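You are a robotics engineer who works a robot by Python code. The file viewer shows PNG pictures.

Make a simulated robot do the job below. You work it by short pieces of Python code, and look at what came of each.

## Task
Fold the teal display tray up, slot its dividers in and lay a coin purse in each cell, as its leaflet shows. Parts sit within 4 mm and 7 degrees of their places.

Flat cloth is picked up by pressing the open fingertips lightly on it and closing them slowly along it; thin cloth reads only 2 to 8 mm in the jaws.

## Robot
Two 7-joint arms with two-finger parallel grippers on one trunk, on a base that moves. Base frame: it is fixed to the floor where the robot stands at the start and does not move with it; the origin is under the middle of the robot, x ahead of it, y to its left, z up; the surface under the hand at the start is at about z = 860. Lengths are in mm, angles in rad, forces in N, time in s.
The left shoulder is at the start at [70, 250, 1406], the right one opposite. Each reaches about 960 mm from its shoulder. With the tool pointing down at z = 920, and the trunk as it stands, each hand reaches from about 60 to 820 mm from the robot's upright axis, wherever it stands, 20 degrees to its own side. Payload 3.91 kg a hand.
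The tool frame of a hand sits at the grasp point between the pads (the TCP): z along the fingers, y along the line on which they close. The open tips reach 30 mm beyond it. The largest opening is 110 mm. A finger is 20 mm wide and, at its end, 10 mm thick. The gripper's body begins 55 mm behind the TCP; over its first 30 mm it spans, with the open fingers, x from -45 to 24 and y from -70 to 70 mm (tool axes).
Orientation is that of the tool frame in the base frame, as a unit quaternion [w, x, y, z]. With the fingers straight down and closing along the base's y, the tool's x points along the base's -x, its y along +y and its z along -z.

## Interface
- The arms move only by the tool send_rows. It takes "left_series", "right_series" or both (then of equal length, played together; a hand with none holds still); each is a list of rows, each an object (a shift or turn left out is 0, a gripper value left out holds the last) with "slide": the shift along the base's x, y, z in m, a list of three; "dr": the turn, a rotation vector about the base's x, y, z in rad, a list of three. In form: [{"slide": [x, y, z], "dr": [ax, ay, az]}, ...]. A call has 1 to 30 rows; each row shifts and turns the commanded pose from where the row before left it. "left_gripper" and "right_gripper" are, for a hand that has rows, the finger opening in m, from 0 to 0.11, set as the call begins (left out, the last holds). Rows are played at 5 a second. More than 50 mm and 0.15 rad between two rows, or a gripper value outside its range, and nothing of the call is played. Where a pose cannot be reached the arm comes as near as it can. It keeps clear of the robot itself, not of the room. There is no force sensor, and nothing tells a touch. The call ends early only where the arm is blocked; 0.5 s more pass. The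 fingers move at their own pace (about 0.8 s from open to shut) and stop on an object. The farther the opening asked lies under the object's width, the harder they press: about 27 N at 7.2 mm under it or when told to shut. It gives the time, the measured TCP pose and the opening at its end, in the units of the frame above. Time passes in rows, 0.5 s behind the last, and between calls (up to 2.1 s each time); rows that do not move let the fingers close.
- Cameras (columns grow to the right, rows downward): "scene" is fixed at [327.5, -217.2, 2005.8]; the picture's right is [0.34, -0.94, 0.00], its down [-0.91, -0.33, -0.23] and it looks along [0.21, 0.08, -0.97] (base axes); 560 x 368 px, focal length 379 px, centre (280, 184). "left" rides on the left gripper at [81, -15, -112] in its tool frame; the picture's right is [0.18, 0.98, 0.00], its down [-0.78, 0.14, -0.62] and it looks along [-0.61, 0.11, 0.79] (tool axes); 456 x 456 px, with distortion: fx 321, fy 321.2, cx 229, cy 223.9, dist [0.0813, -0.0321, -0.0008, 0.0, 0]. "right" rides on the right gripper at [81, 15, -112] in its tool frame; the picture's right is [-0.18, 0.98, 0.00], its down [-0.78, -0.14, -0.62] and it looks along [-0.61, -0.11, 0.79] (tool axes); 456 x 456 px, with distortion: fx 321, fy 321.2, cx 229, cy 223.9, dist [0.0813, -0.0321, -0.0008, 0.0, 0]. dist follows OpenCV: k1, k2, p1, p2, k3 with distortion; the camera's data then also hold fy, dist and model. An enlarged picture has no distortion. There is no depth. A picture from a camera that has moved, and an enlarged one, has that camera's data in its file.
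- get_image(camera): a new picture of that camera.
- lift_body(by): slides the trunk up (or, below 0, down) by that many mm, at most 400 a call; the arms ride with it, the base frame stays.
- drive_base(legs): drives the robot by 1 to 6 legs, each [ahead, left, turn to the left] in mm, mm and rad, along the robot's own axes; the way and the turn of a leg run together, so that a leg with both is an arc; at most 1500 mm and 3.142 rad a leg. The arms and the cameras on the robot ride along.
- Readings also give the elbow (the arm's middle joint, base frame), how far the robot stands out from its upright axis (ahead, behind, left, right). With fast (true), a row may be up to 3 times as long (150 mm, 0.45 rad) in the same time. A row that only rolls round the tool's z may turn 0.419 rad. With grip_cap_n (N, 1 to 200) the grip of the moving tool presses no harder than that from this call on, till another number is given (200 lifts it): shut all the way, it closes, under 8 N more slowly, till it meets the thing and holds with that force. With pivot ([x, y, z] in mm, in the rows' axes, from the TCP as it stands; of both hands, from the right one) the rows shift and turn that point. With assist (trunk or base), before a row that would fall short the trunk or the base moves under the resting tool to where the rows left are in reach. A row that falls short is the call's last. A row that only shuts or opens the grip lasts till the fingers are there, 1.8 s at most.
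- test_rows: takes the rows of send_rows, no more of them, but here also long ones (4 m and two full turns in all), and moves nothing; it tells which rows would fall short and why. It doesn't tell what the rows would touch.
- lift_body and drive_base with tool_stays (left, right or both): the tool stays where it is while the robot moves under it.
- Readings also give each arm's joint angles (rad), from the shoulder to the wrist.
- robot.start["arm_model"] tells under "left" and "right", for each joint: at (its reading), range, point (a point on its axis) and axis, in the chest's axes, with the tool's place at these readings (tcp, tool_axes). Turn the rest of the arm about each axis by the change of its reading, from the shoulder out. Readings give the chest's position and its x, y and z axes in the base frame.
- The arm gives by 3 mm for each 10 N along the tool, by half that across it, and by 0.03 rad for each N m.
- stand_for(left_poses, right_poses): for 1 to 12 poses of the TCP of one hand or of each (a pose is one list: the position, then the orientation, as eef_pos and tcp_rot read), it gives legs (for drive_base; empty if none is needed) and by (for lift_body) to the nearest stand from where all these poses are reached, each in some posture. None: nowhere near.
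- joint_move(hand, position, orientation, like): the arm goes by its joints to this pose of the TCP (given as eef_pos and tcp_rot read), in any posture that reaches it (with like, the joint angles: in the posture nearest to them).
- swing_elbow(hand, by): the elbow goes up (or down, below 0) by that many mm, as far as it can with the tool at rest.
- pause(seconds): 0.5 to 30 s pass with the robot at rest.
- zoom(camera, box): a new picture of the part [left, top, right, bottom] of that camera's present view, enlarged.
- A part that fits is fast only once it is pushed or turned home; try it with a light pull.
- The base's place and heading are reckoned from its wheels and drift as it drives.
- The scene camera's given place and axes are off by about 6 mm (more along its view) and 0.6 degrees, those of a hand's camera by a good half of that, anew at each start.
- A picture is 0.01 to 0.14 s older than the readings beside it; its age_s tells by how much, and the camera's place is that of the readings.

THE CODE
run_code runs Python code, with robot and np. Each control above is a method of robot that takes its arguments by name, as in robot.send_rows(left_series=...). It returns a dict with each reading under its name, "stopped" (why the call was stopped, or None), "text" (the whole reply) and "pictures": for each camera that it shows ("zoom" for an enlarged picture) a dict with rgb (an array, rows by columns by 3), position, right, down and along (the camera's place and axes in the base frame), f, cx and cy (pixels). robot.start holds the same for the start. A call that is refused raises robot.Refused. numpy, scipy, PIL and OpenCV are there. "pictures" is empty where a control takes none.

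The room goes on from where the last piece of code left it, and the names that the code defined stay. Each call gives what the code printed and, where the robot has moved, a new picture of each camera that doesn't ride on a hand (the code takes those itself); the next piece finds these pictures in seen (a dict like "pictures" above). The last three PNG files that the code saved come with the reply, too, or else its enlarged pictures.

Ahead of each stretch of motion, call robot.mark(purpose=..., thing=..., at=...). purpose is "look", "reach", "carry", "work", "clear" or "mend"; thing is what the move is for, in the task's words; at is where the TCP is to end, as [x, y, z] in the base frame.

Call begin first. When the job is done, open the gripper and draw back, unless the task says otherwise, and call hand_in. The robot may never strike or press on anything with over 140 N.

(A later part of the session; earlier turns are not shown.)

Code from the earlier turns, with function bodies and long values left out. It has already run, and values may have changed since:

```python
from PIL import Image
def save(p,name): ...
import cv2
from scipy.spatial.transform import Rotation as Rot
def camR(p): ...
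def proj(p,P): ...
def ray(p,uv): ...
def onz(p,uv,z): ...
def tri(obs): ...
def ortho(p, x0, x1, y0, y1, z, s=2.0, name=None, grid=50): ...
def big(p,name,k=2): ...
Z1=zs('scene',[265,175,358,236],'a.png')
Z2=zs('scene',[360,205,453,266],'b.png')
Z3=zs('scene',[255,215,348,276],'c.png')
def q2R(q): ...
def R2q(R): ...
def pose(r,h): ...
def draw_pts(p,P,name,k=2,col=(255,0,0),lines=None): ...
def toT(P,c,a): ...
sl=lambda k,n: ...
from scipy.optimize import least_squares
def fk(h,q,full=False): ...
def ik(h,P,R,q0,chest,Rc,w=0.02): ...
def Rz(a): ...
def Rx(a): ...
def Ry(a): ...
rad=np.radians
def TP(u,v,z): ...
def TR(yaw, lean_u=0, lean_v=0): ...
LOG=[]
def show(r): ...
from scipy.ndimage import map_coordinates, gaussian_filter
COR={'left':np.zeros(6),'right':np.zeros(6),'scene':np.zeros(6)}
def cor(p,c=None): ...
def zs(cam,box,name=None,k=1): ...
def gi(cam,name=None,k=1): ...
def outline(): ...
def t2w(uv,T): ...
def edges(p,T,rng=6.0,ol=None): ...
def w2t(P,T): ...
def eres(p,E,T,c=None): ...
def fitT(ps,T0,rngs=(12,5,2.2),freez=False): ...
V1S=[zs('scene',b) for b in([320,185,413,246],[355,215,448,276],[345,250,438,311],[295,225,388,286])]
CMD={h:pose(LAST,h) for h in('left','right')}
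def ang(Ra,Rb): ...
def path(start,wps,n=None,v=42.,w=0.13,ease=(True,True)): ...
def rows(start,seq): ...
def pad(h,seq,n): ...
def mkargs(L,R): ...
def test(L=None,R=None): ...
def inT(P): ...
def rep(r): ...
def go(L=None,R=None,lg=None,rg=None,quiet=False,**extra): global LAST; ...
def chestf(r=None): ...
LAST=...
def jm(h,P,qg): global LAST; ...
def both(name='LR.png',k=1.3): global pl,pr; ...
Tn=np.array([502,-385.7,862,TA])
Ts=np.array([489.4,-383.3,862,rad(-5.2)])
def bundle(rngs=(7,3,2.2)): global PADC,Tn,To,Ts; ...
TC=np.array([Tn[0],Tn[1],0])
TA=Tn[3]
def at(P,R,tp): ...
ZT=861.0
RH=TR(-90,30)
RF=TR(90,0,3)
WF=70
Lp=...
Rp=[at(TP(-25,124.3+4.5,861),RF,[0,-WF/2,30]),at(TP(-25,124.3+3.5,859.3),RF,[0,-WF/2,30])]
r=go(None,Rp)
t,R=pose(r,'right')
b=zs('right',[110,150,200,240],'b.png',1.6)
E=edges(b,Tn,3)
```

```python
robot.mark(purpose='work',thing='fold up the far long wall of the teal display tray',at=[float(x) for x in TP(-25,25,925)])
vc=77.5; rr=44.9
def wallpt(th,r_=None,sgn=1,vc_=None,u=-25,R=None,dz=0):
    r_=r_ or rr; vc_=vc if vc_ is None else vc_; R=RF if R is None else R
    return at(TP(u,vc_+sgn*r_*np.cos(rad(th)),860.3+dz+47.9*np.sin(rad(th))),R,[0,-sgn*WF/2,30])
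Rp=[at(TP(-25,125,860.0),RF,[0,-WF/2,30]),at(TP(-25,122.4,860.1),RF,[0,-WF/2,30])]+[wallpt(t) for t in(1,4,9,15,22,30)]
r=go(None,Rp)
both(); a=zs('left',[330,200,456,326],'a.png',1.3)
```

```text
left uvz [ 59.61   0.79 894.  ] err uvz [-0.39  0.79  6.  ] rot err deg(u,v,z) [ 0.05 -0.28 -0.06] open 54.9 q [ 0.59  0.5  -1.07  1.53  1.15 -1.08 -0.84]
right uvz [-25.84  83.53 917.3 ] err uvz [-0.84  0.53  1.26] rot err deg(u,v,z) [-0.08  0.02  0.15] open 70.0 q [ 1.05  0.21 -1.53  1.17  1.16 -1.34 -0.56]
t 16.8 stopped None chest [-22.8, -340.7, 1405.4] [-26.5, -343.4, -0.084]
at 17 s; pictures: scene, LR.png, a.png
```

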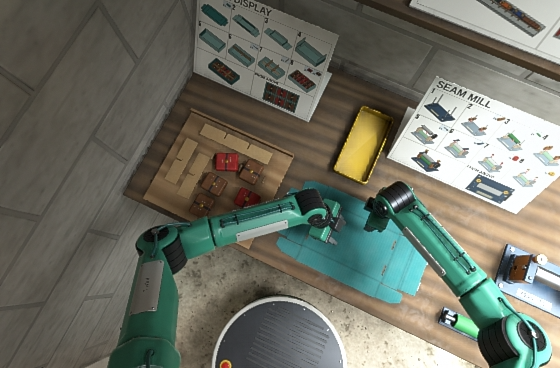

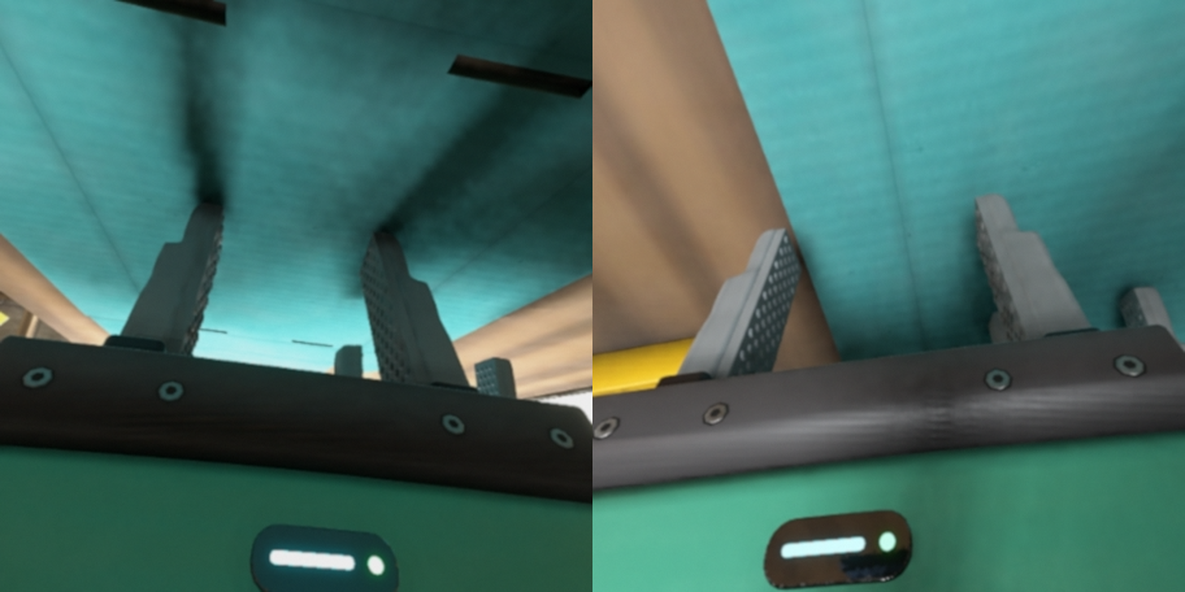

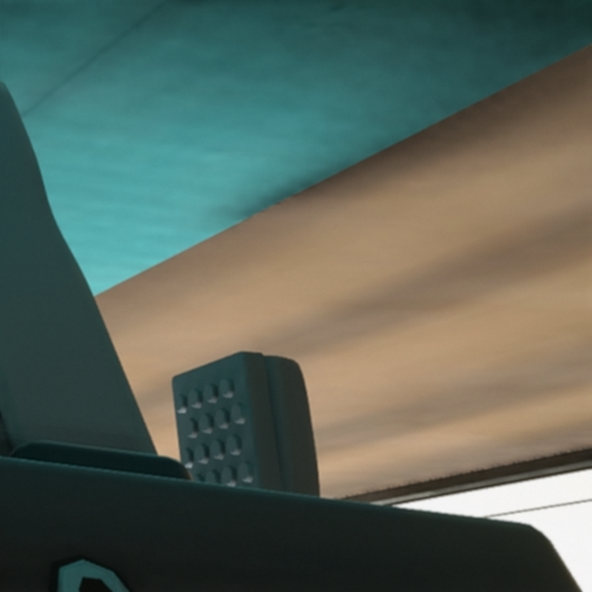

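```python
a=zs('left',[365,225,415,275],'a.png',1.5)
b=zs('right',[80,0,240,160]); c=zs('right',[120,150,220,280],'c.png',1.5)
T2=np.r_[Tn[:2],862.5,Tn[3]]
for p in(b,c):
    E=edges(p,T2,4); print(np.c_[E[:,:2],eres(p,E,T2)][::3])
Sx=[zs('scene',b_) for b_ in([300,170,393,231],[355,215,448,276],[345,250,438,311],[295,225,388,286],[260,185,353,246])]
T,nn,m=fitT(Sx,Ts,rngs=(5,2.2)); print(T[:3],np.degrees(T[3]),nn,m)
big(Sx[0],'b.png',2)
```

```text
[[-32.   124.3    0.13]
 [-44.   124.3    0.14]
 [-56.   124.3    0.17]
 [-68.   124.3    0.13]
 [-80.   124.3    0.11]
 [-92.   124.3    0.12]]
[[  4.   124.3    0.07]
 [ 16.   124.3    0.14]
 [-24.   124.3    0.18]
 [ 32.   124.3    0.22]
 [-36.   124.3    0.19]]
[ 489.42 -383.61  862.  ] -5.148539967317225 [41, 42, 96, 70, 47] 0.10361935244964306
at 17 s; pictures: a.png, c.png, b.png
```

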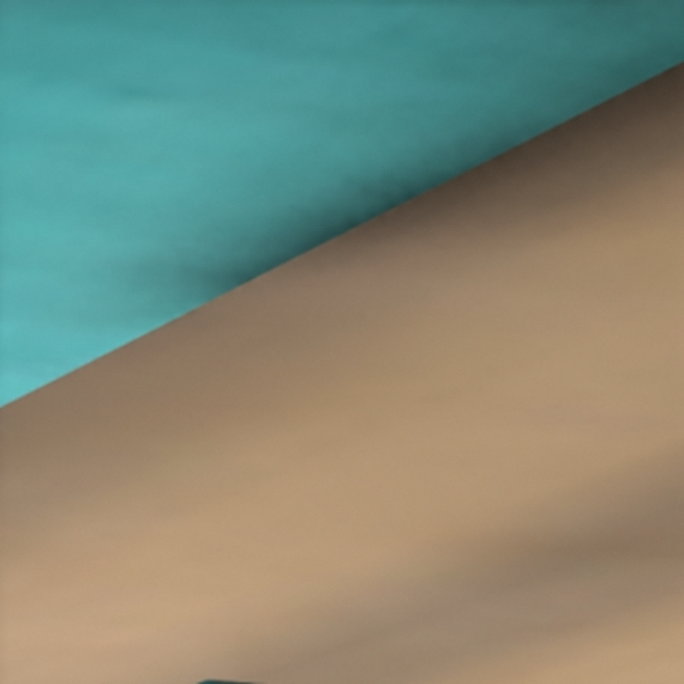

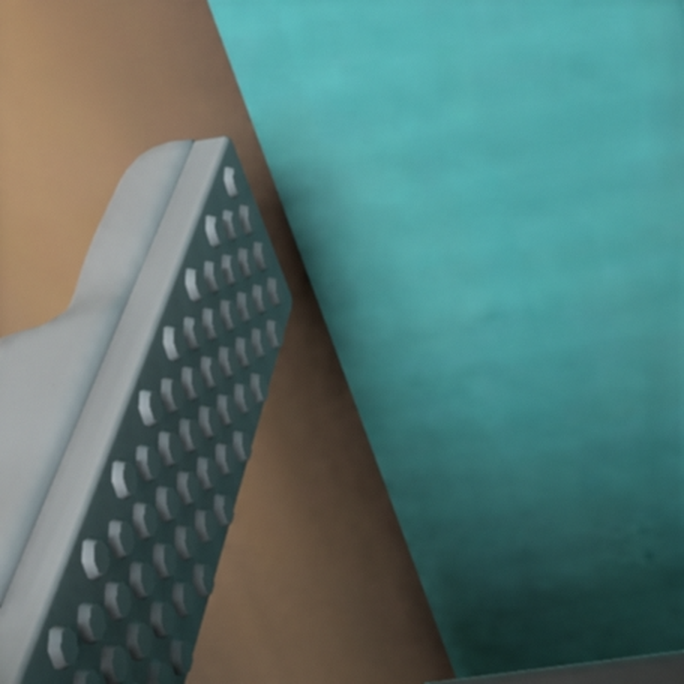

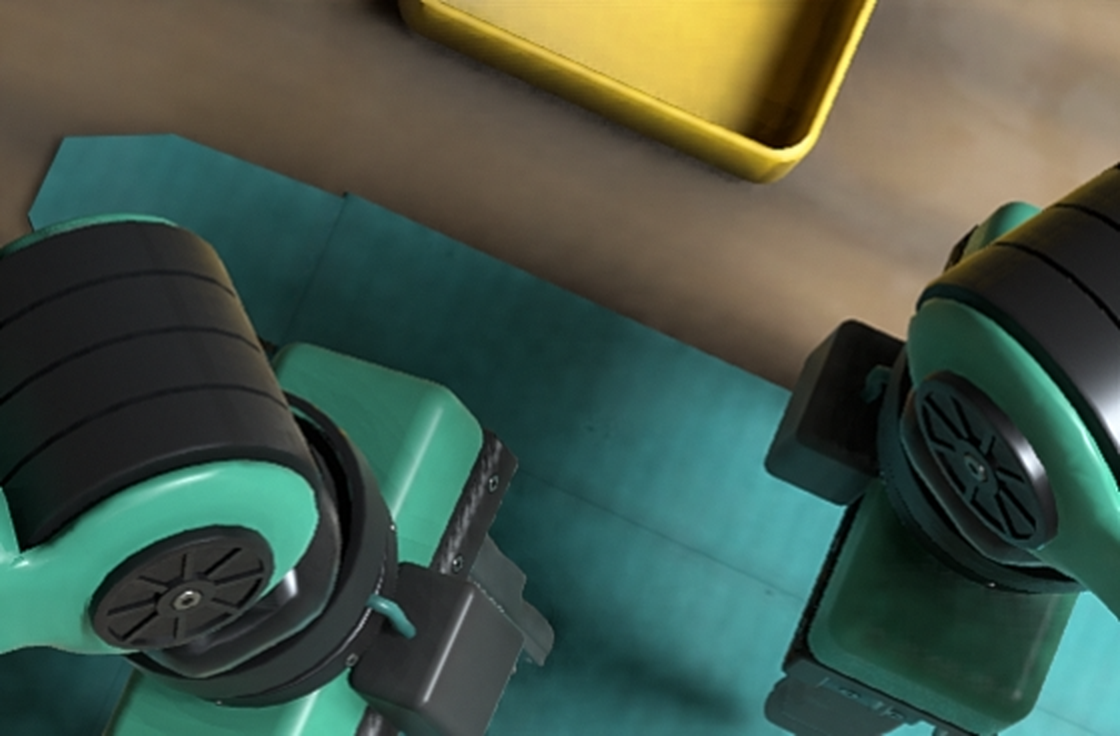

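```python
robot.mark(purpose='mend',thing='far long wall of the teal display tray',at=[float(x) for x in TP(-25,87,892)])
tp=[0,-WF/2,30]
Rp=[at(TP(-25,126,873),RF,tp),at(TP(-25,128.5,863),RF,tp),at(TP(-25,128,859.6),RF,tp),at(TP(-25,124,859.3),RF,tp),at(TP(-25,119.5,859.3),RF,tp)]
r=go(None,Rp)
t,R=pose(r,'right'); print('pad edge',inT(t+R@np.array([0,-35,30])),'inner',inT(t+R@np.array([0,35,30])))
a=zs('left',[360,220,440,300],'a.png',1.6); b=zs('right',[110,150,200,240],'b.png',1.6)
E=edges(b,T2,4); print(np.c_[E[:,:2],eres(b,E,T2)][::3])
Sx=[zs('scene',b_) for b_ in([300,170,393,231],[355,215,448,276],[345,250,438,311],[295,225,388,286],[260,185,353,246])]
T,nn,m=fitT(Sx,Ts,rngs=(5,2.2)); print(T[:3],np.degrees(T[3]),nn,m)
```

```text
left uvz [ 59.6    0.69 894.  ] err uvz [-0.4   0.69  6.  ] rot err deg(u,v,z) [ 0.03 -0.3  -0.14] open 54.9 q [ 0.59  0.5  -1.07  1.53  1.15 -1.08 -0.85]
right uvz [-26.14  88.58 892.2 ] err uvz [-1.14  2.47  1.11] rot err deg(u,v,z) [-0.32 -0.05  0.15] open 70.8 q [ 1.02  0.18 -1.53  1.09  1.15 -1.3  -0.6 ]
t 18.0 stopped None chest [-22.6, -340.6, 1405.4] [-26.5, -343.4, -0.084]
pad edge [-26.08 122.14 860.6 ] inner [-26.26  52.22 863.87]
[[  0.   124.3    0.32]
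 [ -4.   124.3    0.35]
 [-40.   124.3    0.31]]
[ 489.4  -383.59  862.  ] -5.159716512194864 [37, 42, 96, 70, 47] 0.0997040835932097
at 18 s; pictures: scene, a.png, b.png
```

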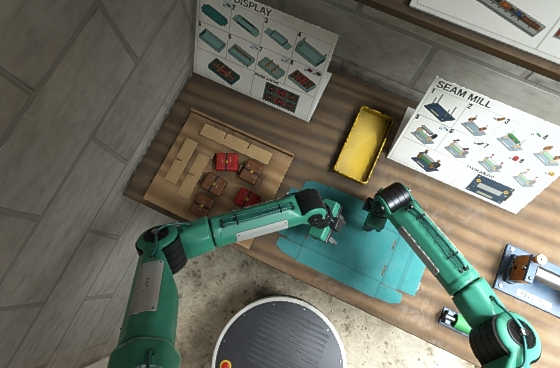

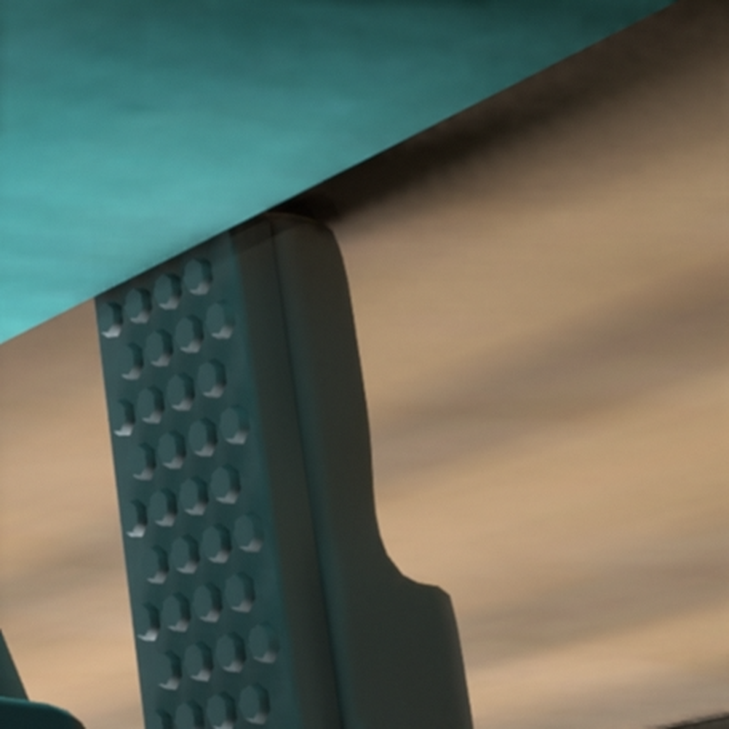

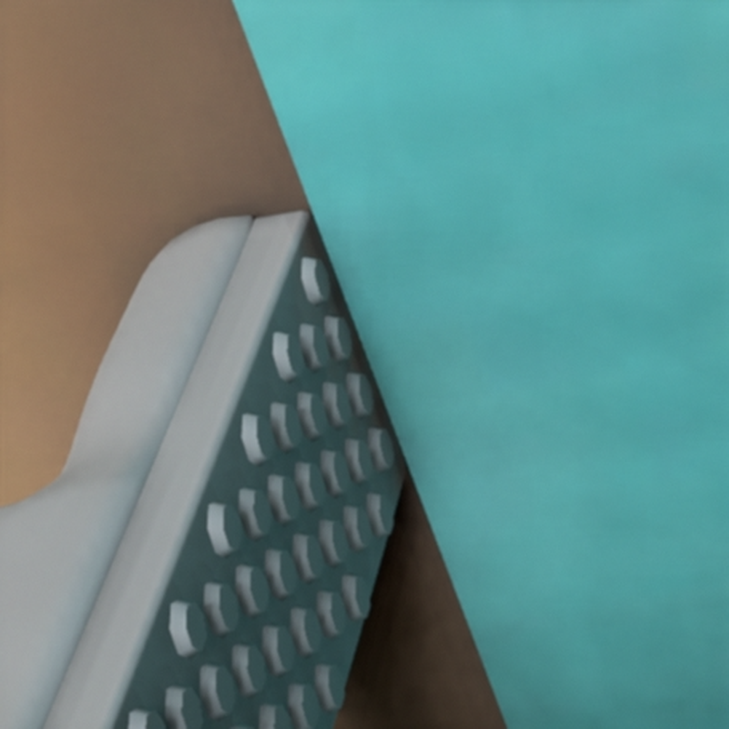

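```python
robot.mark(purpose='work',thing='fold up the far long wall of the teal display tray',at=[float(x) for x in TP(-25,25,925)])
vc=76.6; rr=43.0
Rp=[wallpt(t) for t in(0.5,3,7,12,18)]
r=go(None,Rp)
both(); a=zs('left',[330,200,456,326],'a.png',1.3)
```

```text
left uvz [ 59.59   0.59 894.  ] err uvz [-0.41  0.59  6.  ] rot err deg(u,v,z) [-0.02 -0.45 -0.29] open 54.9 q [ 0.6   0.5  -1.07  1.53  1.15 -1.08 -0.85]
right uvz [-25.07  85.26 907.4 ] err uvz [-0.07  1.15  0.51] rot err deg(u,v,z) [-0.08  0.02 -0.01] open 69.8 q [ 1.03  0.2  -1.52  1.14  1.15 -1.33 -0.58]
t 19.2 stopped None chest [-22.9, -340.6, 1405.4] [-26.6, -343.4, -0.084]
at 19 s; pictures: scene, LR.png, a.png
```

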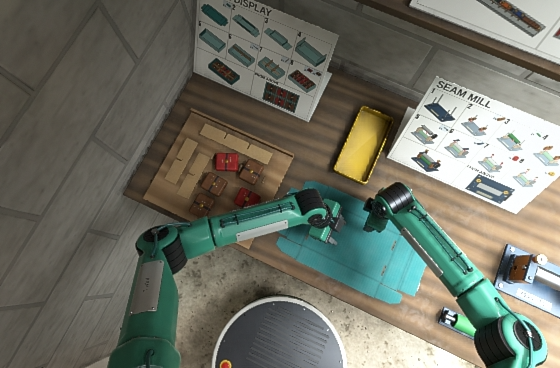

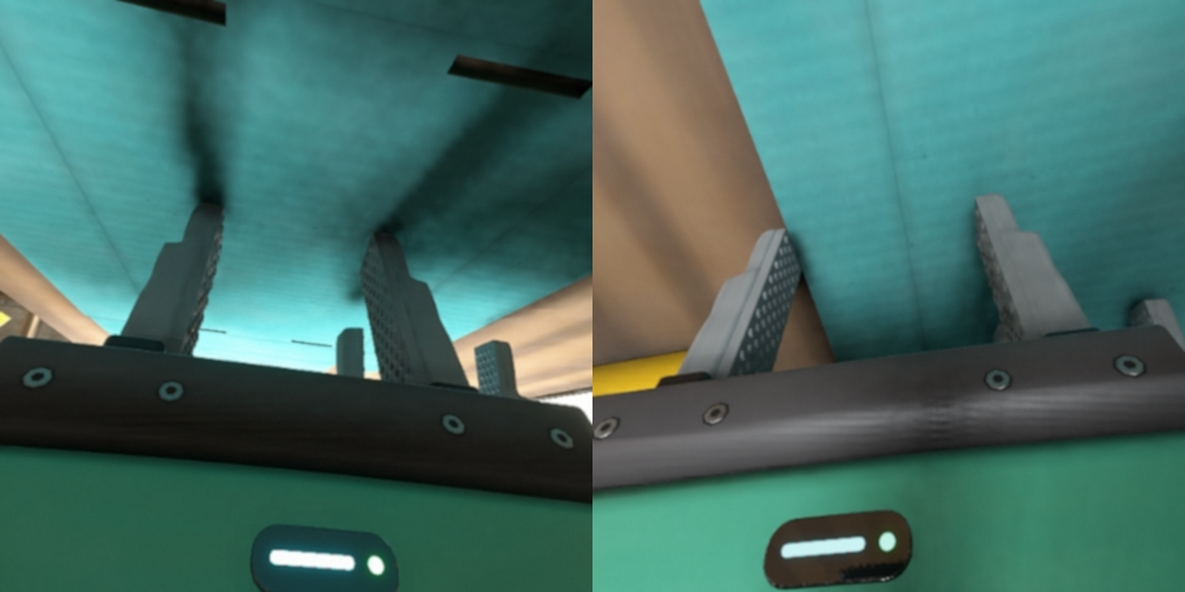

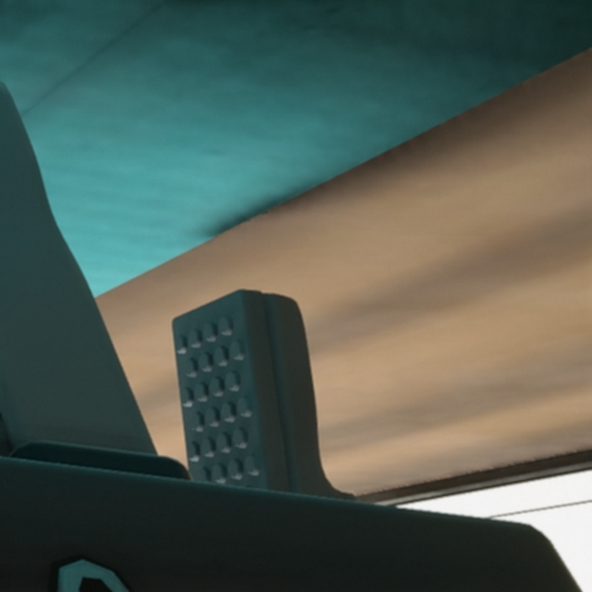

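```python
t,R=pose(LAST,'right')
bb=zs('right',[110,150,200,240]); b2=zs('right',[260,135,350,225])
ims=[]
for p in(bb,b2):
    P=[t+R@np.array([sx*10,sy*y,30]) for sx in(-1,1) for sy in(-1,1) for y in(35,40,45)]
    uv=draw_pts(cor(p),P,'t.png',k=1.6); ims.append(np.array(Image.open('t.png'))); print(uv*1.6)
Image.fromarray(np.hstack(ims)).save('a.png')
print(bb['f'],b['f'],b['cx'],bb['cx'])
print(inT(b['position']),inT(cor(b)['position']))
print(LOG[-2])
```

```text
[[ 440.23  460.66]
 [ 366.11  472.  ]
 [ 292.47  483.27]
 [1529.15  293.98]
 [1610.8   281.48]
 [1692.98  268.9 ]
 [ 341.16  191.59]
 [ 261.71  204.71]
 [ 182.79  217.75]
 [1512.93   -1.96]
 [1601.13  -16.53]
 [1689.95  -31.2 ]]
[[ -773.02   582.21]
 [ -847.33   593.58]
 [ -921.18   604.88]
 [  318.84   415.08]
 [  400.71   402.55]
 [  483.11   389.94]
 [ -872.36   312.41]
 [ -952.02   325.57]
 [-1031.14   338.64]
 [  302.58   118.34]
 [  391.01   103.74]
 [  480.07    89.02]]
1634.1 1634.1 601.1 601.1
[-106.62   78.58 1004.7 ] [-105.85   79.15 1003.81]
time_s: 18.0
left_eef_pos: [507.9, -325.3, 894.0]
left_tcp_rot: [0.175, 0.716, 0.647, -0.194]
left_opening: 54.9
left_joint angles: [0.595, 0.501, -1.073, 1.532, 1.145, -1.082, -0.846]
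left_elbow: [291.0, 57.2, 1114.0]
right_eef_pos: [586.9, -419.3, 892.2]
right_tcp_rot: [-0.016, -0.672, 0.74, 0.017]
right_opening: 70.8
right_joint angles: [1.023, 0.183, -1.531, 1.093, 1.147, -1.3, -0.602]
right_elbow: [356.0, -678.2, 1200.0]
right joints allow a turn about the tool's z of: [4.189, -2.443]
trunk travel left (down, up): [-841.0, 99.0]
robot x, y, heading: [-26.5, -343.4, -0.084]
stands out: [682.0, 290.0, 513.0, 377.0]
chest position: [-22.6, -340.6, 1405.4]
chest axes: [[0.9963, -0.0861, -0.0029], [0.0861, 0.9963, -0.0005], [0.003, 0.0002, 1.0]]
at 19 s; pictures: t.png, a.png
```

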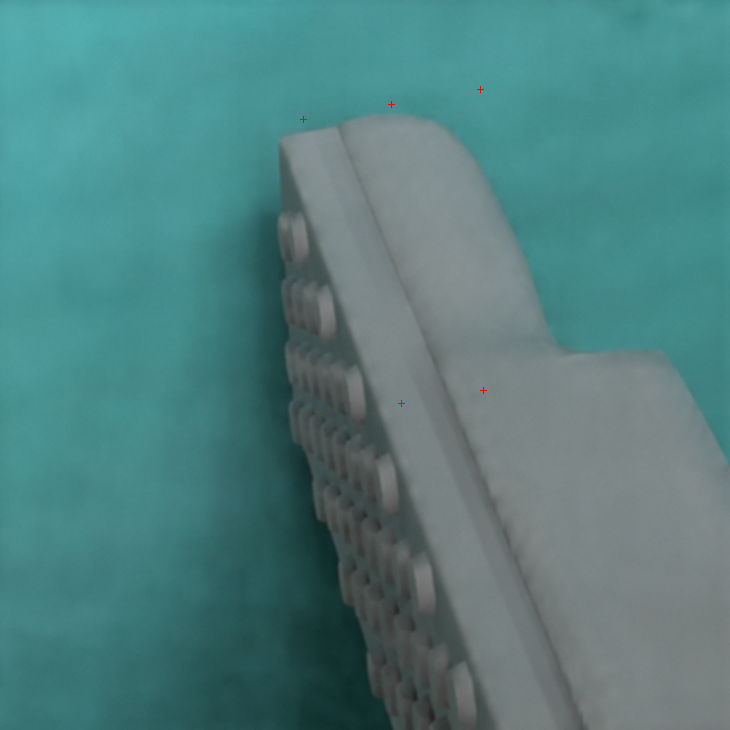

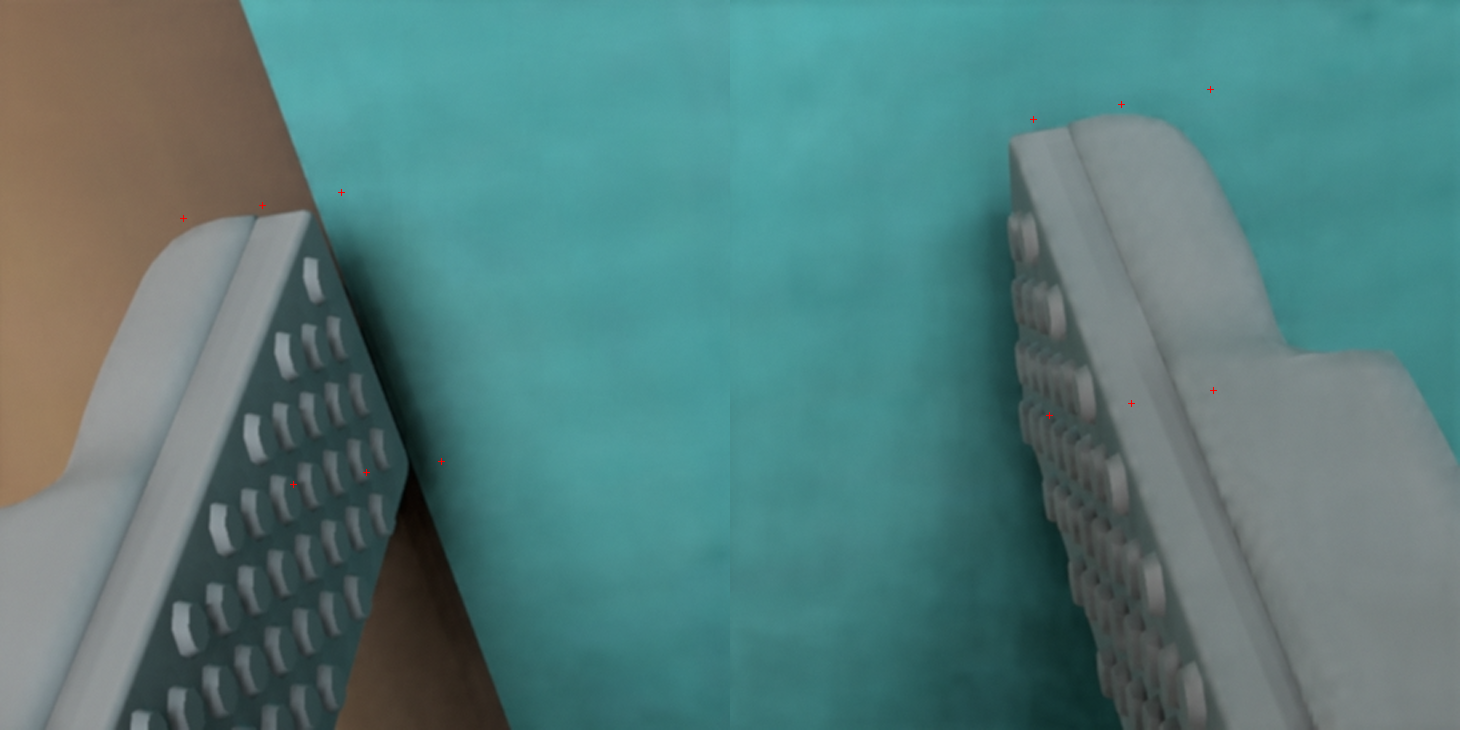

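```python
robot.mark(purpose='mend',thing='far long wall of the teal display tray',at=[float(x) for x in TP(-25,85,892)])
Rp=[at(TP(-25,124.5,868),RF,tp),at(TP(-25,125.5,859.6),RF,tp),at(TP(-25,121,859.2),RF,tp),at(TP(-25,115.5,859.2),RF,tp)]
r=go(None,Rp)
t,R=pose(r,'right'); print('pad edge',inT(t+R@np.array([0,-35,30])),'inner',inT(t+R@np.array([0,35,30])))
a=zs('left',[360,220,440,300],'a.png',1.6); b=zs('right',[110,150,200,240],'b.png',1.6)
E=edges(b,T2,4); print(np.c_[E[:,:2],eres(b,E,T2)][::3])
Sx=[zs('scene',b_) for b_ in([300,170,393,231],[355,215,448,276],[345,250,438,311],[295,225,388,286],[260,185,353,246])]
T,nn,m=fitT(Sx,Ts,rngs=(5,2.2)); print(T[:3],np.degrees(T[3]),nn,m)
```

```text
left uvz [ 59.86  -0.74 894.  ] err uvz [-0.14 -0.74  6.  ] rot err deg(u,v,z) [ 0.1  -0.3  -0.49] open 55.1 q [ 0.59  0.5  -1.07  1.53  1.15 -1.08 -0.85]
right uvz [-25.66  85.32 890.4 ] err uvz [-0.66  3.2  -0.59] rot err deg(u,v,z) [-0.49 -0.04 -0.01] open 71.2 q [ 1.03  0.19 -1.55  1.11  1.15 -1.29 -0.58]
t 20.4 stopped None chest [-22.4, -340.6, 1406.1] [-26.4, -343.4, -0.084]
pad edge [-25.69 118.97 858.89] inner [-25.68  49.04 861.96]
[[  0.   124.3   -0.13]
 [ -4.   124.3   -0.16]
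 [-40.   124.3   -0.57]]
[ 487.73 -383.47  862.  ] -5.718898413869278 [38, 39, 96, 68, 50] 0.10363544981343153
at 20 s; pictures: scene, a.png, b.png
```

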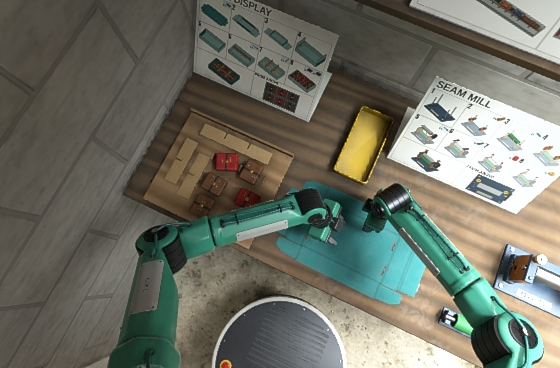

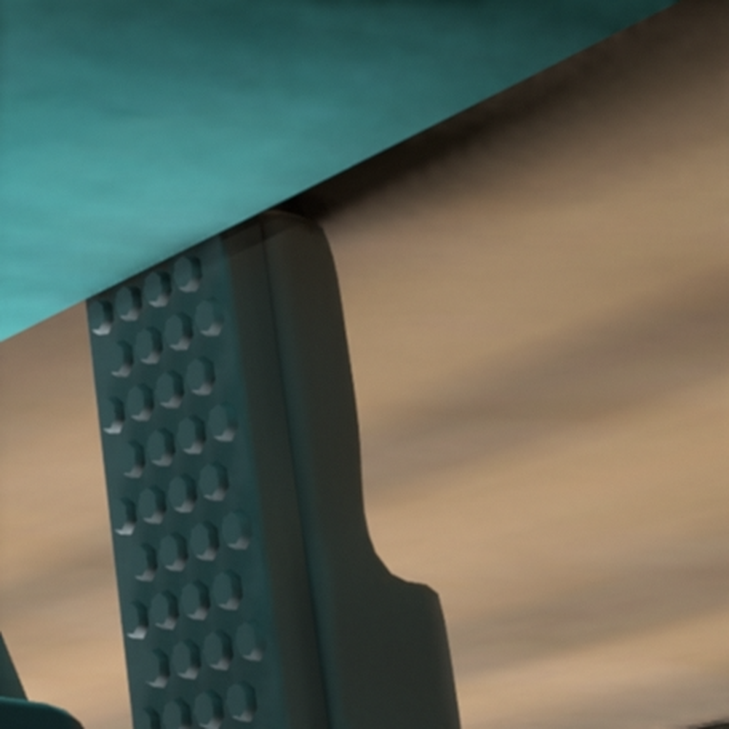

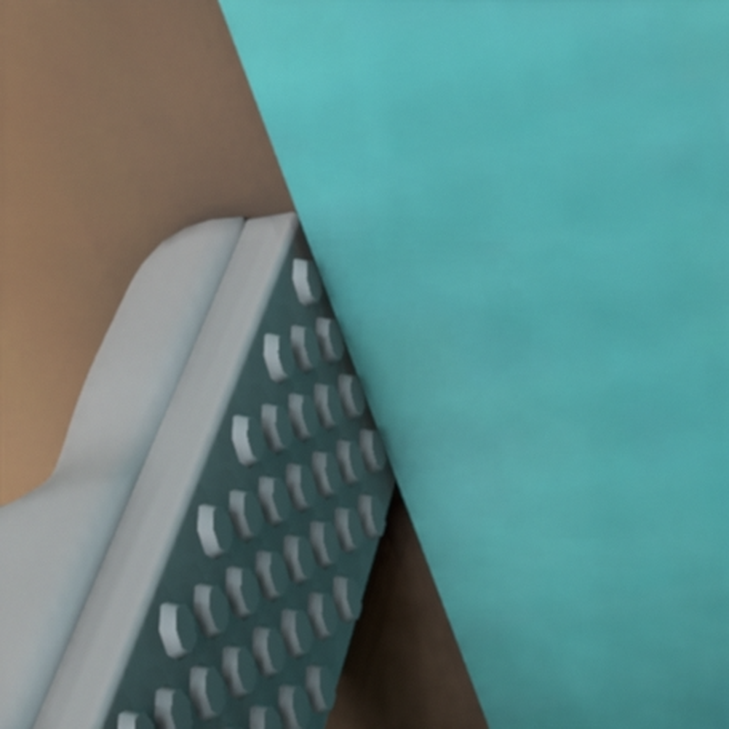

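```python
robot.mark(purpose='work',thing='fold up the far long wall of the teal display tray',at=[float(x) for x in TP(-25,25,925)])
vc=67.8; rr=47.9
Rp=[wallpt(t) for t in(3,9,16,24)]
r=go(None,Rp)
both(); a=zs('left',[330,200,456,326],'a.png',1.3)
```

```text
left uvz [ 59.51  -1.21 894.  ] err uvz [-0.49 -1.21  6.  ] rot err deg(u,v,z) [ 0.1  -0.3  -0.49] open 55.0 q [ 0.6   0.5  -1.07  1.53  1.15 -1.08 -0.85]
right uvz [-25.54  77.47 912.  ] err uvz [-0.54 -0.71  0.43] rot err deg(u,v,z) [-0.09 -0.14 -0.01] open 69.9 q [ 1.04  0.21 -1.54  1.18  1.16 -1.33 -0.56]
t 21.6 stopped None chest [-23.7, -341.1, 1406.1] [-26.7, -343.4, -0.084]
at 22 s; pictures: scene, LR.png, a.png
```

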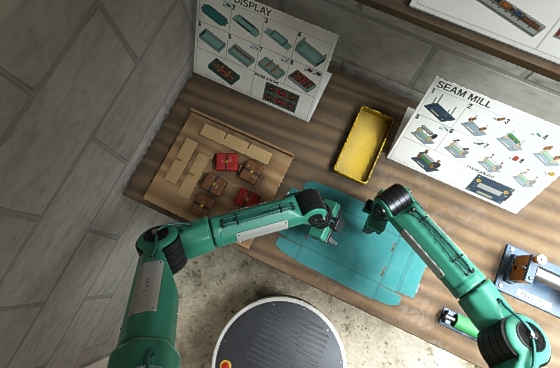

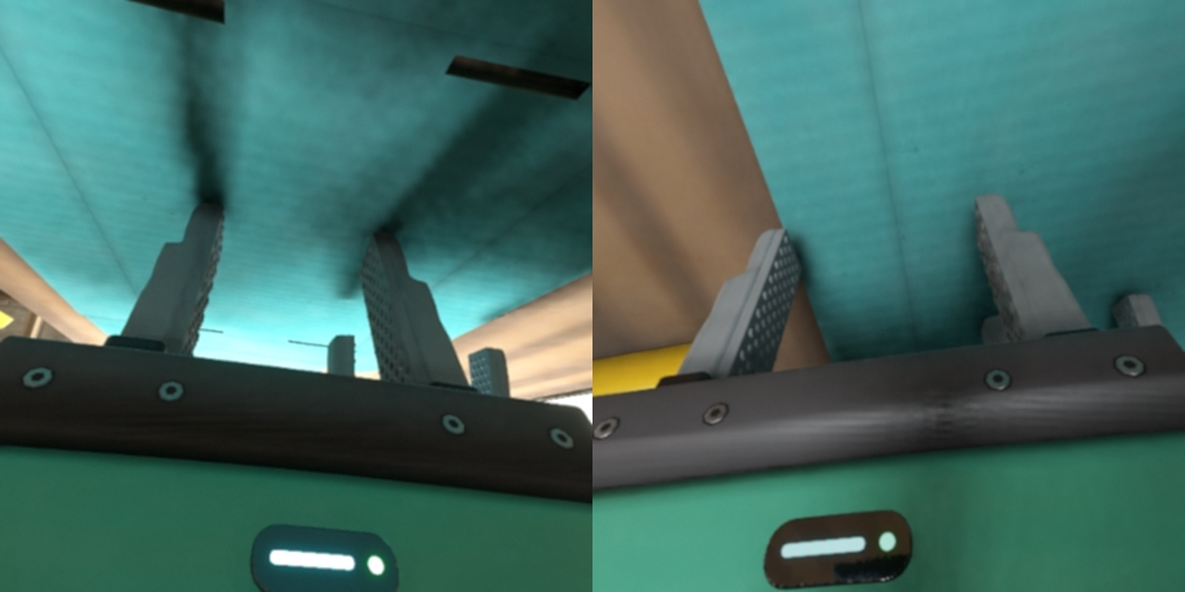

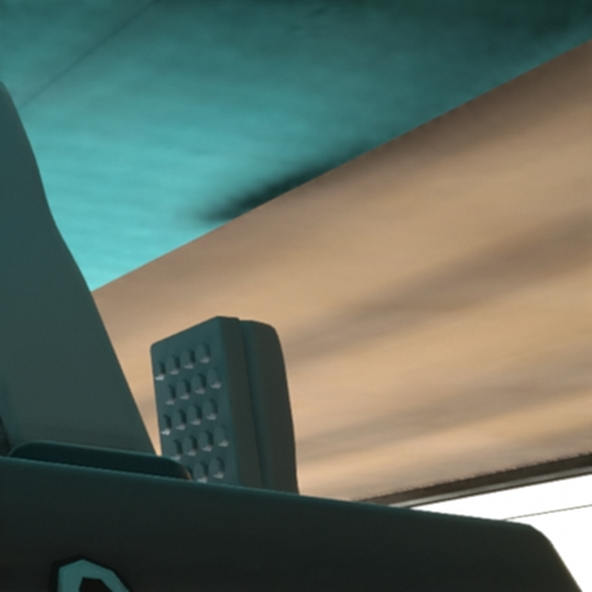

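```python
ZT=862.3; ZTAB=860.2
Tn[2]=ZT
ps=V1S+[Z1,Z2,Z3]; Ts[2]=862
Es=[edges(p,Ts,2.2) for p in ps]
Tref=np.array([501.6,-384.5,ZT,Tn[3]])
s=least_squares(lambda c: np.r_[np.concatenate([eres(p,E,Tref,c) for p,E in zip(ps,Es)])/0.6,c/np.array([5,5,10,.008,.008,.008])],np.zeros(6),x_scale=[1,1,1,.001,.001,.001])
COR['scene']=s.x; print(s.x[:3],np.degrees(s.x[3:]),np.abs(s.fun[:-6]).mean()*0.6)
Sx=[zs('scene',b_) for b_ in([300,170,393,231],[355,215,448,276],[345,250,438,311],[295,225,388,286],[260,185,353,246])]
T,nn,m=fitT(Sx,Tref,rngs=(12,5,2.2)); print(T[:3],np.degrees(T[3]),nn,m); TB=T
ze=zs('scene',[255,235,400,330])
ortho(cor(ze),290,420,-600,-150,ZTAB,2.4,'a.png')
# table edge
im=np.asarray(ze['rgb']).astype(float); pts=[]
for y in np.arange(-560,-200,12):
    xs=np.arange(300,365,0.25); uv=proj(cor(ze),np.c_[xs,np.full(len(xs),y),np.full(len(xs),ZTAB)])-.5
    if uv.min()<0 or uv[:,0].max()>558 or uv[:,1].max()>366: continue
    g=map_coordinates((im[...,0]-im[...,1])/(im[...,0]+im[...,1]+1),[uv[:,1],uv[:,0]],order=1)
    g=gaussian_filter(g,2); i=np.argmax(np.gradient(g)); pts.append((xs[i],y))
pts=np.array(pts); print(pts.T)
```

```text
[ 2.92 -4.69  1.48] [0.39 0.18 0.43] 0.13560632742902748
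[ 498.41 -384.55  862.3 ] -6.689034695318245 [46, 37, 99, 67, 52] 0.1141539493431647
[[ 311.5   312.75  313.75  315.    316.25  317.5   318.5   320.    321.    322.25  323.25  324.75  325.75  327.    328.25  329.25  330.25  331.75  332.75
   334.25  335.25  336.5   337.5   338.75  339.75  341.    342.25  343.5   344.5   345.75]
 [-560.   -548.   -536.   -524.   -512.   -500.   -488.   -476.   -464.   -452.   -440.   -428.   -416.   -404.   -392.   -380.   -368.   -356.   -344.
  -332.   -320.   -308.   -296.   -284.   -272.   -260.   -248.   -236.   -224.   -212.  ]]
at 22 s; pictures: a.png
```

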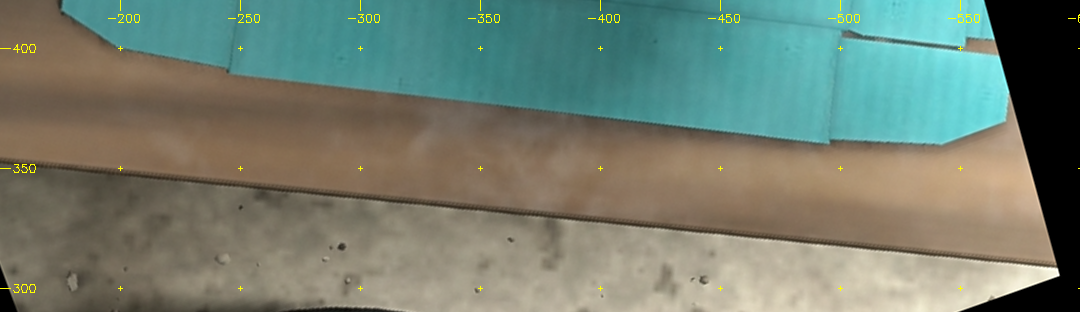

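```python
def rotabout(P,c,rv):
    Q=Rot.from_rotvec(rv).as_matrix(); return (np.asarray(c)+Q@(P[0]-np.asarray(c)),Q@P[1])
def shift(P,du=0,dv=0,dz=0): return (P[0]+Rz(TA)@np.array([dv,du,dz]),P[1])
L0=shift(CMD['left'],dz=2.0)
L1=rotabout(shift(L0,dv=-89.5),TP(54,-89,862),[0,0,rad(1.0)])
Lp=[L0]+path(L0,[L1],n=9)
RN=TR(90,0,-45); tpn=[0,WF/2,30]
vcr=-166.7
ins=at(TP(-25,vcr-34-6,861-14-6),RN,tpn); pre=(ins[0]-RN[:,2]*45,RN)
Rp=path(CMD['right'],[(TP(-28,0,945),TR(90,0,-6)),(TP(-28,-150,955),TR(90,0,-30)),pre])
print(inT(pre[0]),len(Rp))
r=test(Lp,Rp+path(pre,[ins]))
q=np.array(LAST['right_joint angles']); ch,Rc=chestf()
for P in Rp[::3]+[ins]:
    q,e,er,pts=ik('right',*P,q,ch,Rc); print(q,round(e,1),inT(pts[3]),inT(pts[5]))
```

```text
[ -25.   -234.98  918.78] 10
12 rows: every row is in reach
[ 1.05  0.25 -1.56  1.25  1.14 -1.32 -0.5 ] 0.0 [-329.68 -116.09 1213.08] [ -25.7    68.57 1109.59]
[ 1.01  0.4  -1.65  1.78  0.78 -1.38 -0.07] 0.0 [-387.68 -137.73 1206.91] [ -28.63  -81.93 1134.92]
[ 0.09  0.28 -1.04  2.09 -0.26 -1.63 -0.52] 0.0 [-350.95 -412.07 1020.77] [ -27.81 -258.28 1116.4 ]
[-0.25  0.28 -1.05  2.06 -0.78 -1.32 -0.45] 0.0 [-349.91 -545.23 1027.49] [ -24.98 -369.24 1053.19]
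[-0.2   0.27 -1.01  1.95 -0.73 -1.25 -0.42] 0.0 [-345.88 -522.45 1022.03] [ -24.98 -337.42 1021.37]
at 22 s; pictures: scene
```

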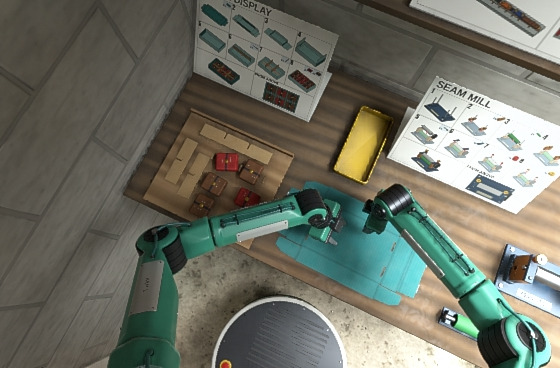

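```python
robot.mark(purpose='work',thing='slide the teal display tray blank so its near wall overhangs the table edge',at=[float(x) for x in L1[0]])
r=go(Lp,Rp)
both()
Sx=[zs('scene',b_) for b_ in([285,195,378,256],[345,235,438,296],[335,270,428,331],[280,245,373,306],[250,205,343,266])]
T,nn,m=fitT(Sx,np.r_[TP(0,-90,0)[:2],ZT,TA],rngs=(12,5,2.2)); print(inT(T[:3]),np.degrees(T[3]-TA),nn,m)
```

```text
left uvz [ 60.57 -89.85 893.3 ] err uvz [ 0.58 -0.24  3.3 ] rot err deg(u,v,z) [ 0.1  -0.03  0.02] open 54.9 q [ 0.47  0.61 -1.12  1.79  0.99 -1.04 -0.65]
right uvz [ -25.62 -235.45  919.5 ] err uvz [-0.62 -0.47  0.72] rot err deg(u,v,z) [ 0.23  0.24 -0.02] open 69.9 q [ 0.75  0.28 -2.08  2.07 -0.17 -1.84  0.46]
t 24.1 stopped None chest [-24.1, -341.7, 1405.1] [-26.5, -343.4, -0.084]
[ -4.92 -94.73 862.3 ] 3.951745546174333 [2, 5, 8, 0, 3] 0.1741250641654517
at 24 s; pictures: scene, LR.png
```

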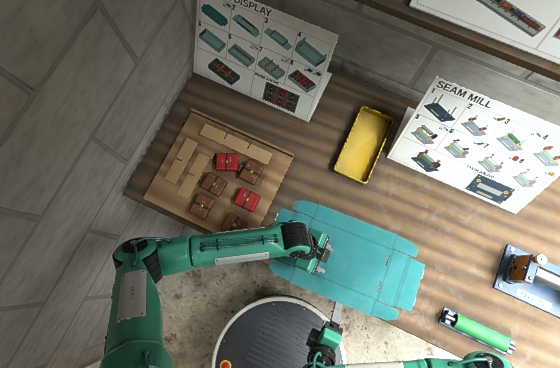

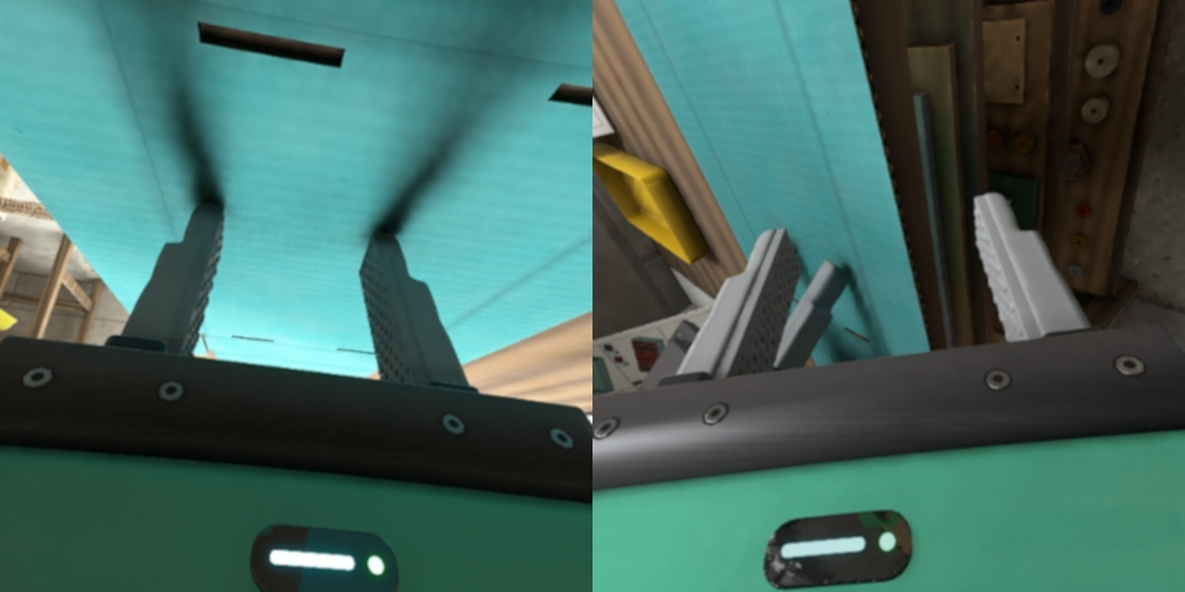

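```python
def orthoT(p,u0,u1,v0,v1,z,s=2.0,name='a.png',grid=25,lines=None):
    H=int((v1-v0)*s); Wd=int((u1-u0)*s)
    V=v1-(np.arange(H)+.5)/s; U=u1-(np.arange(Wd)+.5)/s
    P=TC+np.stack([np.repeat(V[:,None],Wd,1),np.repeat(U[None],H,0),np.full((H,Wd),z)],-1)@Rz(TA).T
    ps=p if isinstance(p,list) else [p]; im=np.zeros((H,Wd,3),np.uint8)
    for p in ps:
        uv=(proj(cor(p),P)-.5).astype(np.float32); h,w=np.asarray(p['rgb']).shape[:2]
        m=(uv[...,0]>1)&(uv[...,0]<w-2)&(uv[...,1]>1)&(uv[...,1]<h-2)
        im[m]=cv2.remap(np.asarray(p['rgb']).astype(np.uint8),uv[...,0],uv[...,1],cv2.INTER_CUBIC)[m]
    raw=im.copy()
    for v in np.arange(np.ceil(v0/grid)*grid,v1,grid):
        r=int((v1-v)*s); cv2.putText(im,str(int(v)),(2,r+4),0,0.38,(255,255,0),1)
        for u in np.arange(np.ceil(u0/grid)*grid,u1,grid):
            cv2.drawMarker(im,(int((u1-u)*s),r),(255,255,0),cv2.MARKER_CROSS,5,1)
    for u in np.arange(np.ceil(u0/grid)*grid,u1,grid):
        cv2.putText(im,str(int(u)),(int((u1-u)*s)-12,12),0,0.38,(255,255,0),1)
    if name: Image.fromarray(im).save(name)
    return raw
zw=zs('scene',[255,190,440,330])
orthoT([zw]+Sx,-260,260,-220,90,ZT,2.2)
T,nn,m=fitT(Sx,np.r_[TP(0,-65,0)[:2],ZT,TA],rngs=(14,12,5,2.2)); print(inT(T[:3]),np.degrees(T[3]-TA),nn,m)
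```

```text
[ -2.34 -57.85 862.3 ] 3.457342710001557 [90, 90, 95, 46, 50] 0.13897284107320218
at 24 s; pictures: a.png
```

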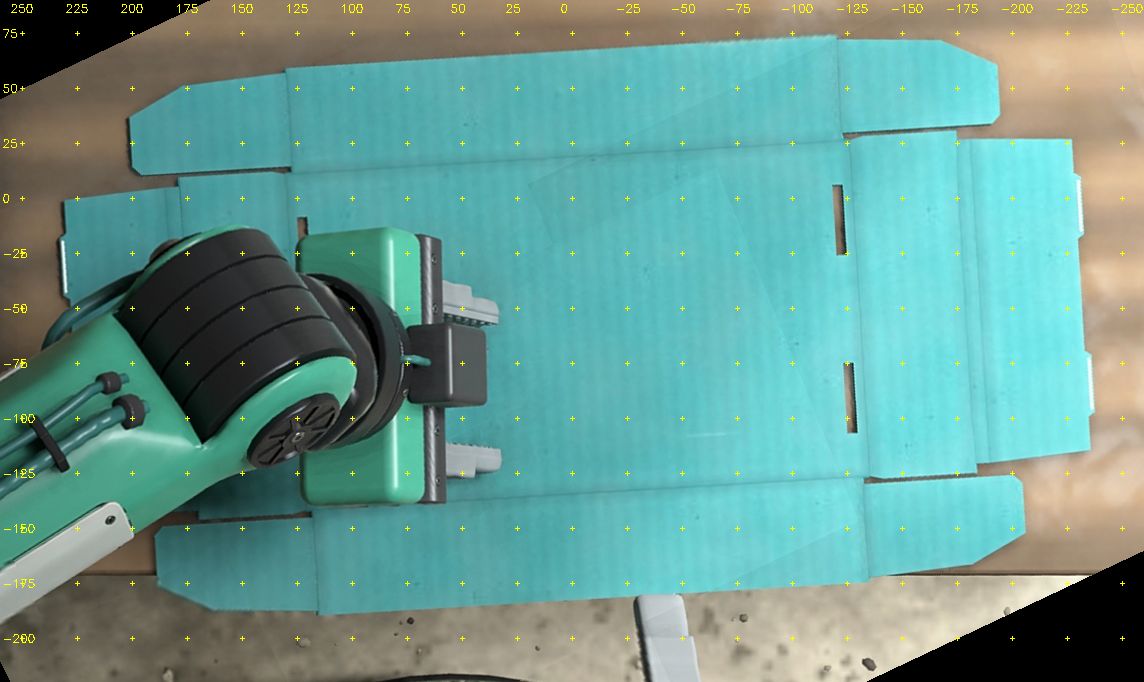

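```python
TB=T.copy()
edgeP=[np.array([311.5,-560,ZTAB]),np.array([345.75,-212,ZTAB])]
TC=np.array([TB[0],TB[1],0]); TA=TB[3]
print([inT(p) for p in edgeP])
a=zs('right',[120,0,400,280])
P=[TP(u,-124.3,ZT) for u in range(-80,120,20)]+[TP(u,-76.4,ZT) for u in range(-80,120,20)]+[edgeP[0]+(edgeP[1]-edgeP[0])*t+[0,0,-3] for t in np.linspace(0,1,20)]
draw_pts(cor(a),P,'a.png',k=2)
b=zs('right',[180,20,260,100]); draw_pts(cor(b),P+[TP(u,-124.3,ZTAB) for u in range(-80,120,5)],'b.png',k=1.6)
```

```text
[array([-183.79, -125.05,  860.2 ]), array([ 165.27, -104.22,  860.2 ])]
at 24 s; pictures: a.png, b.png
```

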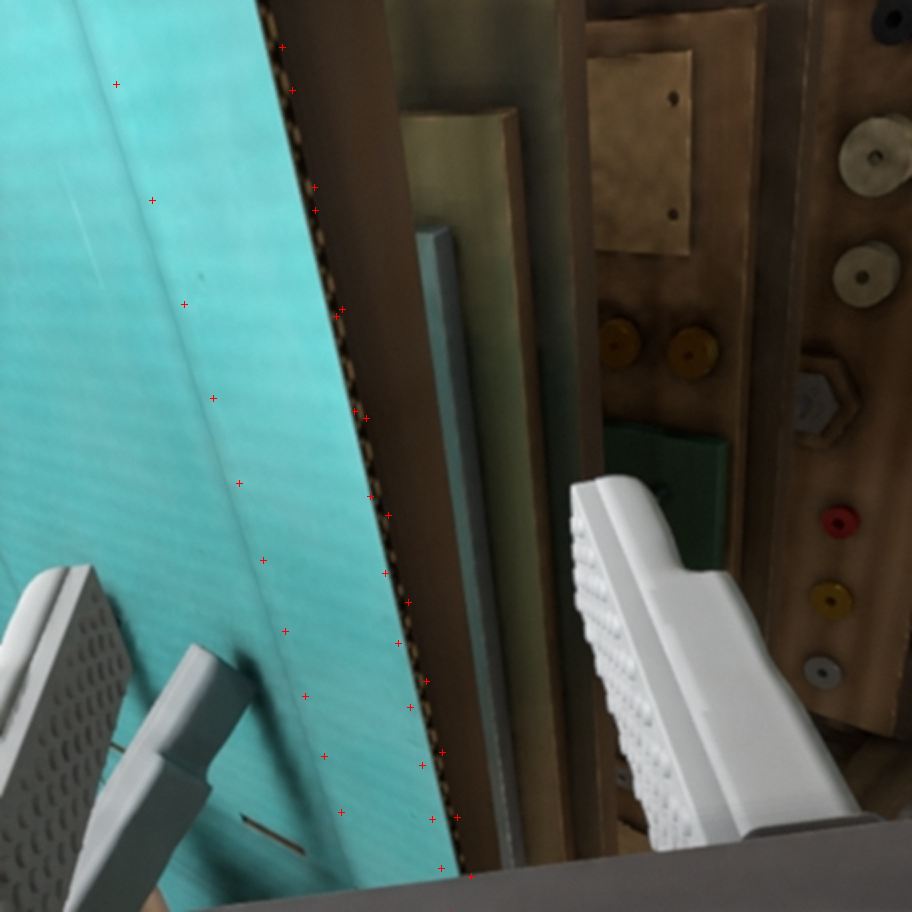

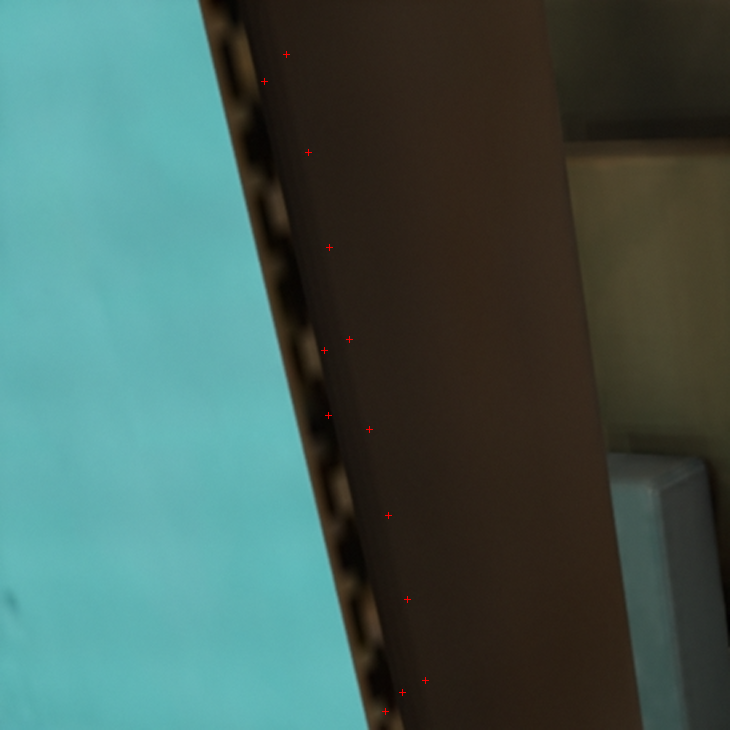

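```python
ZT=863.0
RN=TR(90,0,-45); tpn=[0,WF/2,30]
ins=at(TP(-25,-119.5,851.5),RN,tpn)
Rp=path(CMD['right'],[(ins[0]-RN[:,2]*14,RN),ins],v=25)
Rp+=[at(TP(-25,v,z),RN,tpn) for v,z in((-119.3,857),(-118.7,864),(-115.7,870.5),(-107.6,873.5),(-99,874.5),(-92,875))]
Lp=[shift(CMD['left'],dz=-2.0)]
r=test(Lp,Rp)
robot.mark(purpose='work',thing='fold up the near long wall of the teal display tray',at=[float(x) for x in Rp[-1][0]])
r=go(Lp,Rp); both()
```

```text
11 rows: every row is in reach
left uvz [ 63.88 -26.61 893.  ] err uvz [-0.25  1.33  5.  ] rot err deg(u,v,z) [-0.12  0.24  0.16] open 54.5 q [ 0.48  0.61 -1.11  1.79  1.   -1.04 -0.65]
right uvz [-27.25 -90.55 920.9 ] err uvz [-2.25 -2.09 -0.06] rot err deg(u,v,z) [ 0.6  -0.62  0.29] open 71.6 q [ 0.89  0.36 -2.02  2.01 -0.06 -1.62  0.38]
t 26.6 stopped None chest [-23.9, -342.3, 1405.2] [-26.6, -343.4, -0.084]
at 27 s; pictures: scene, LR.png
```

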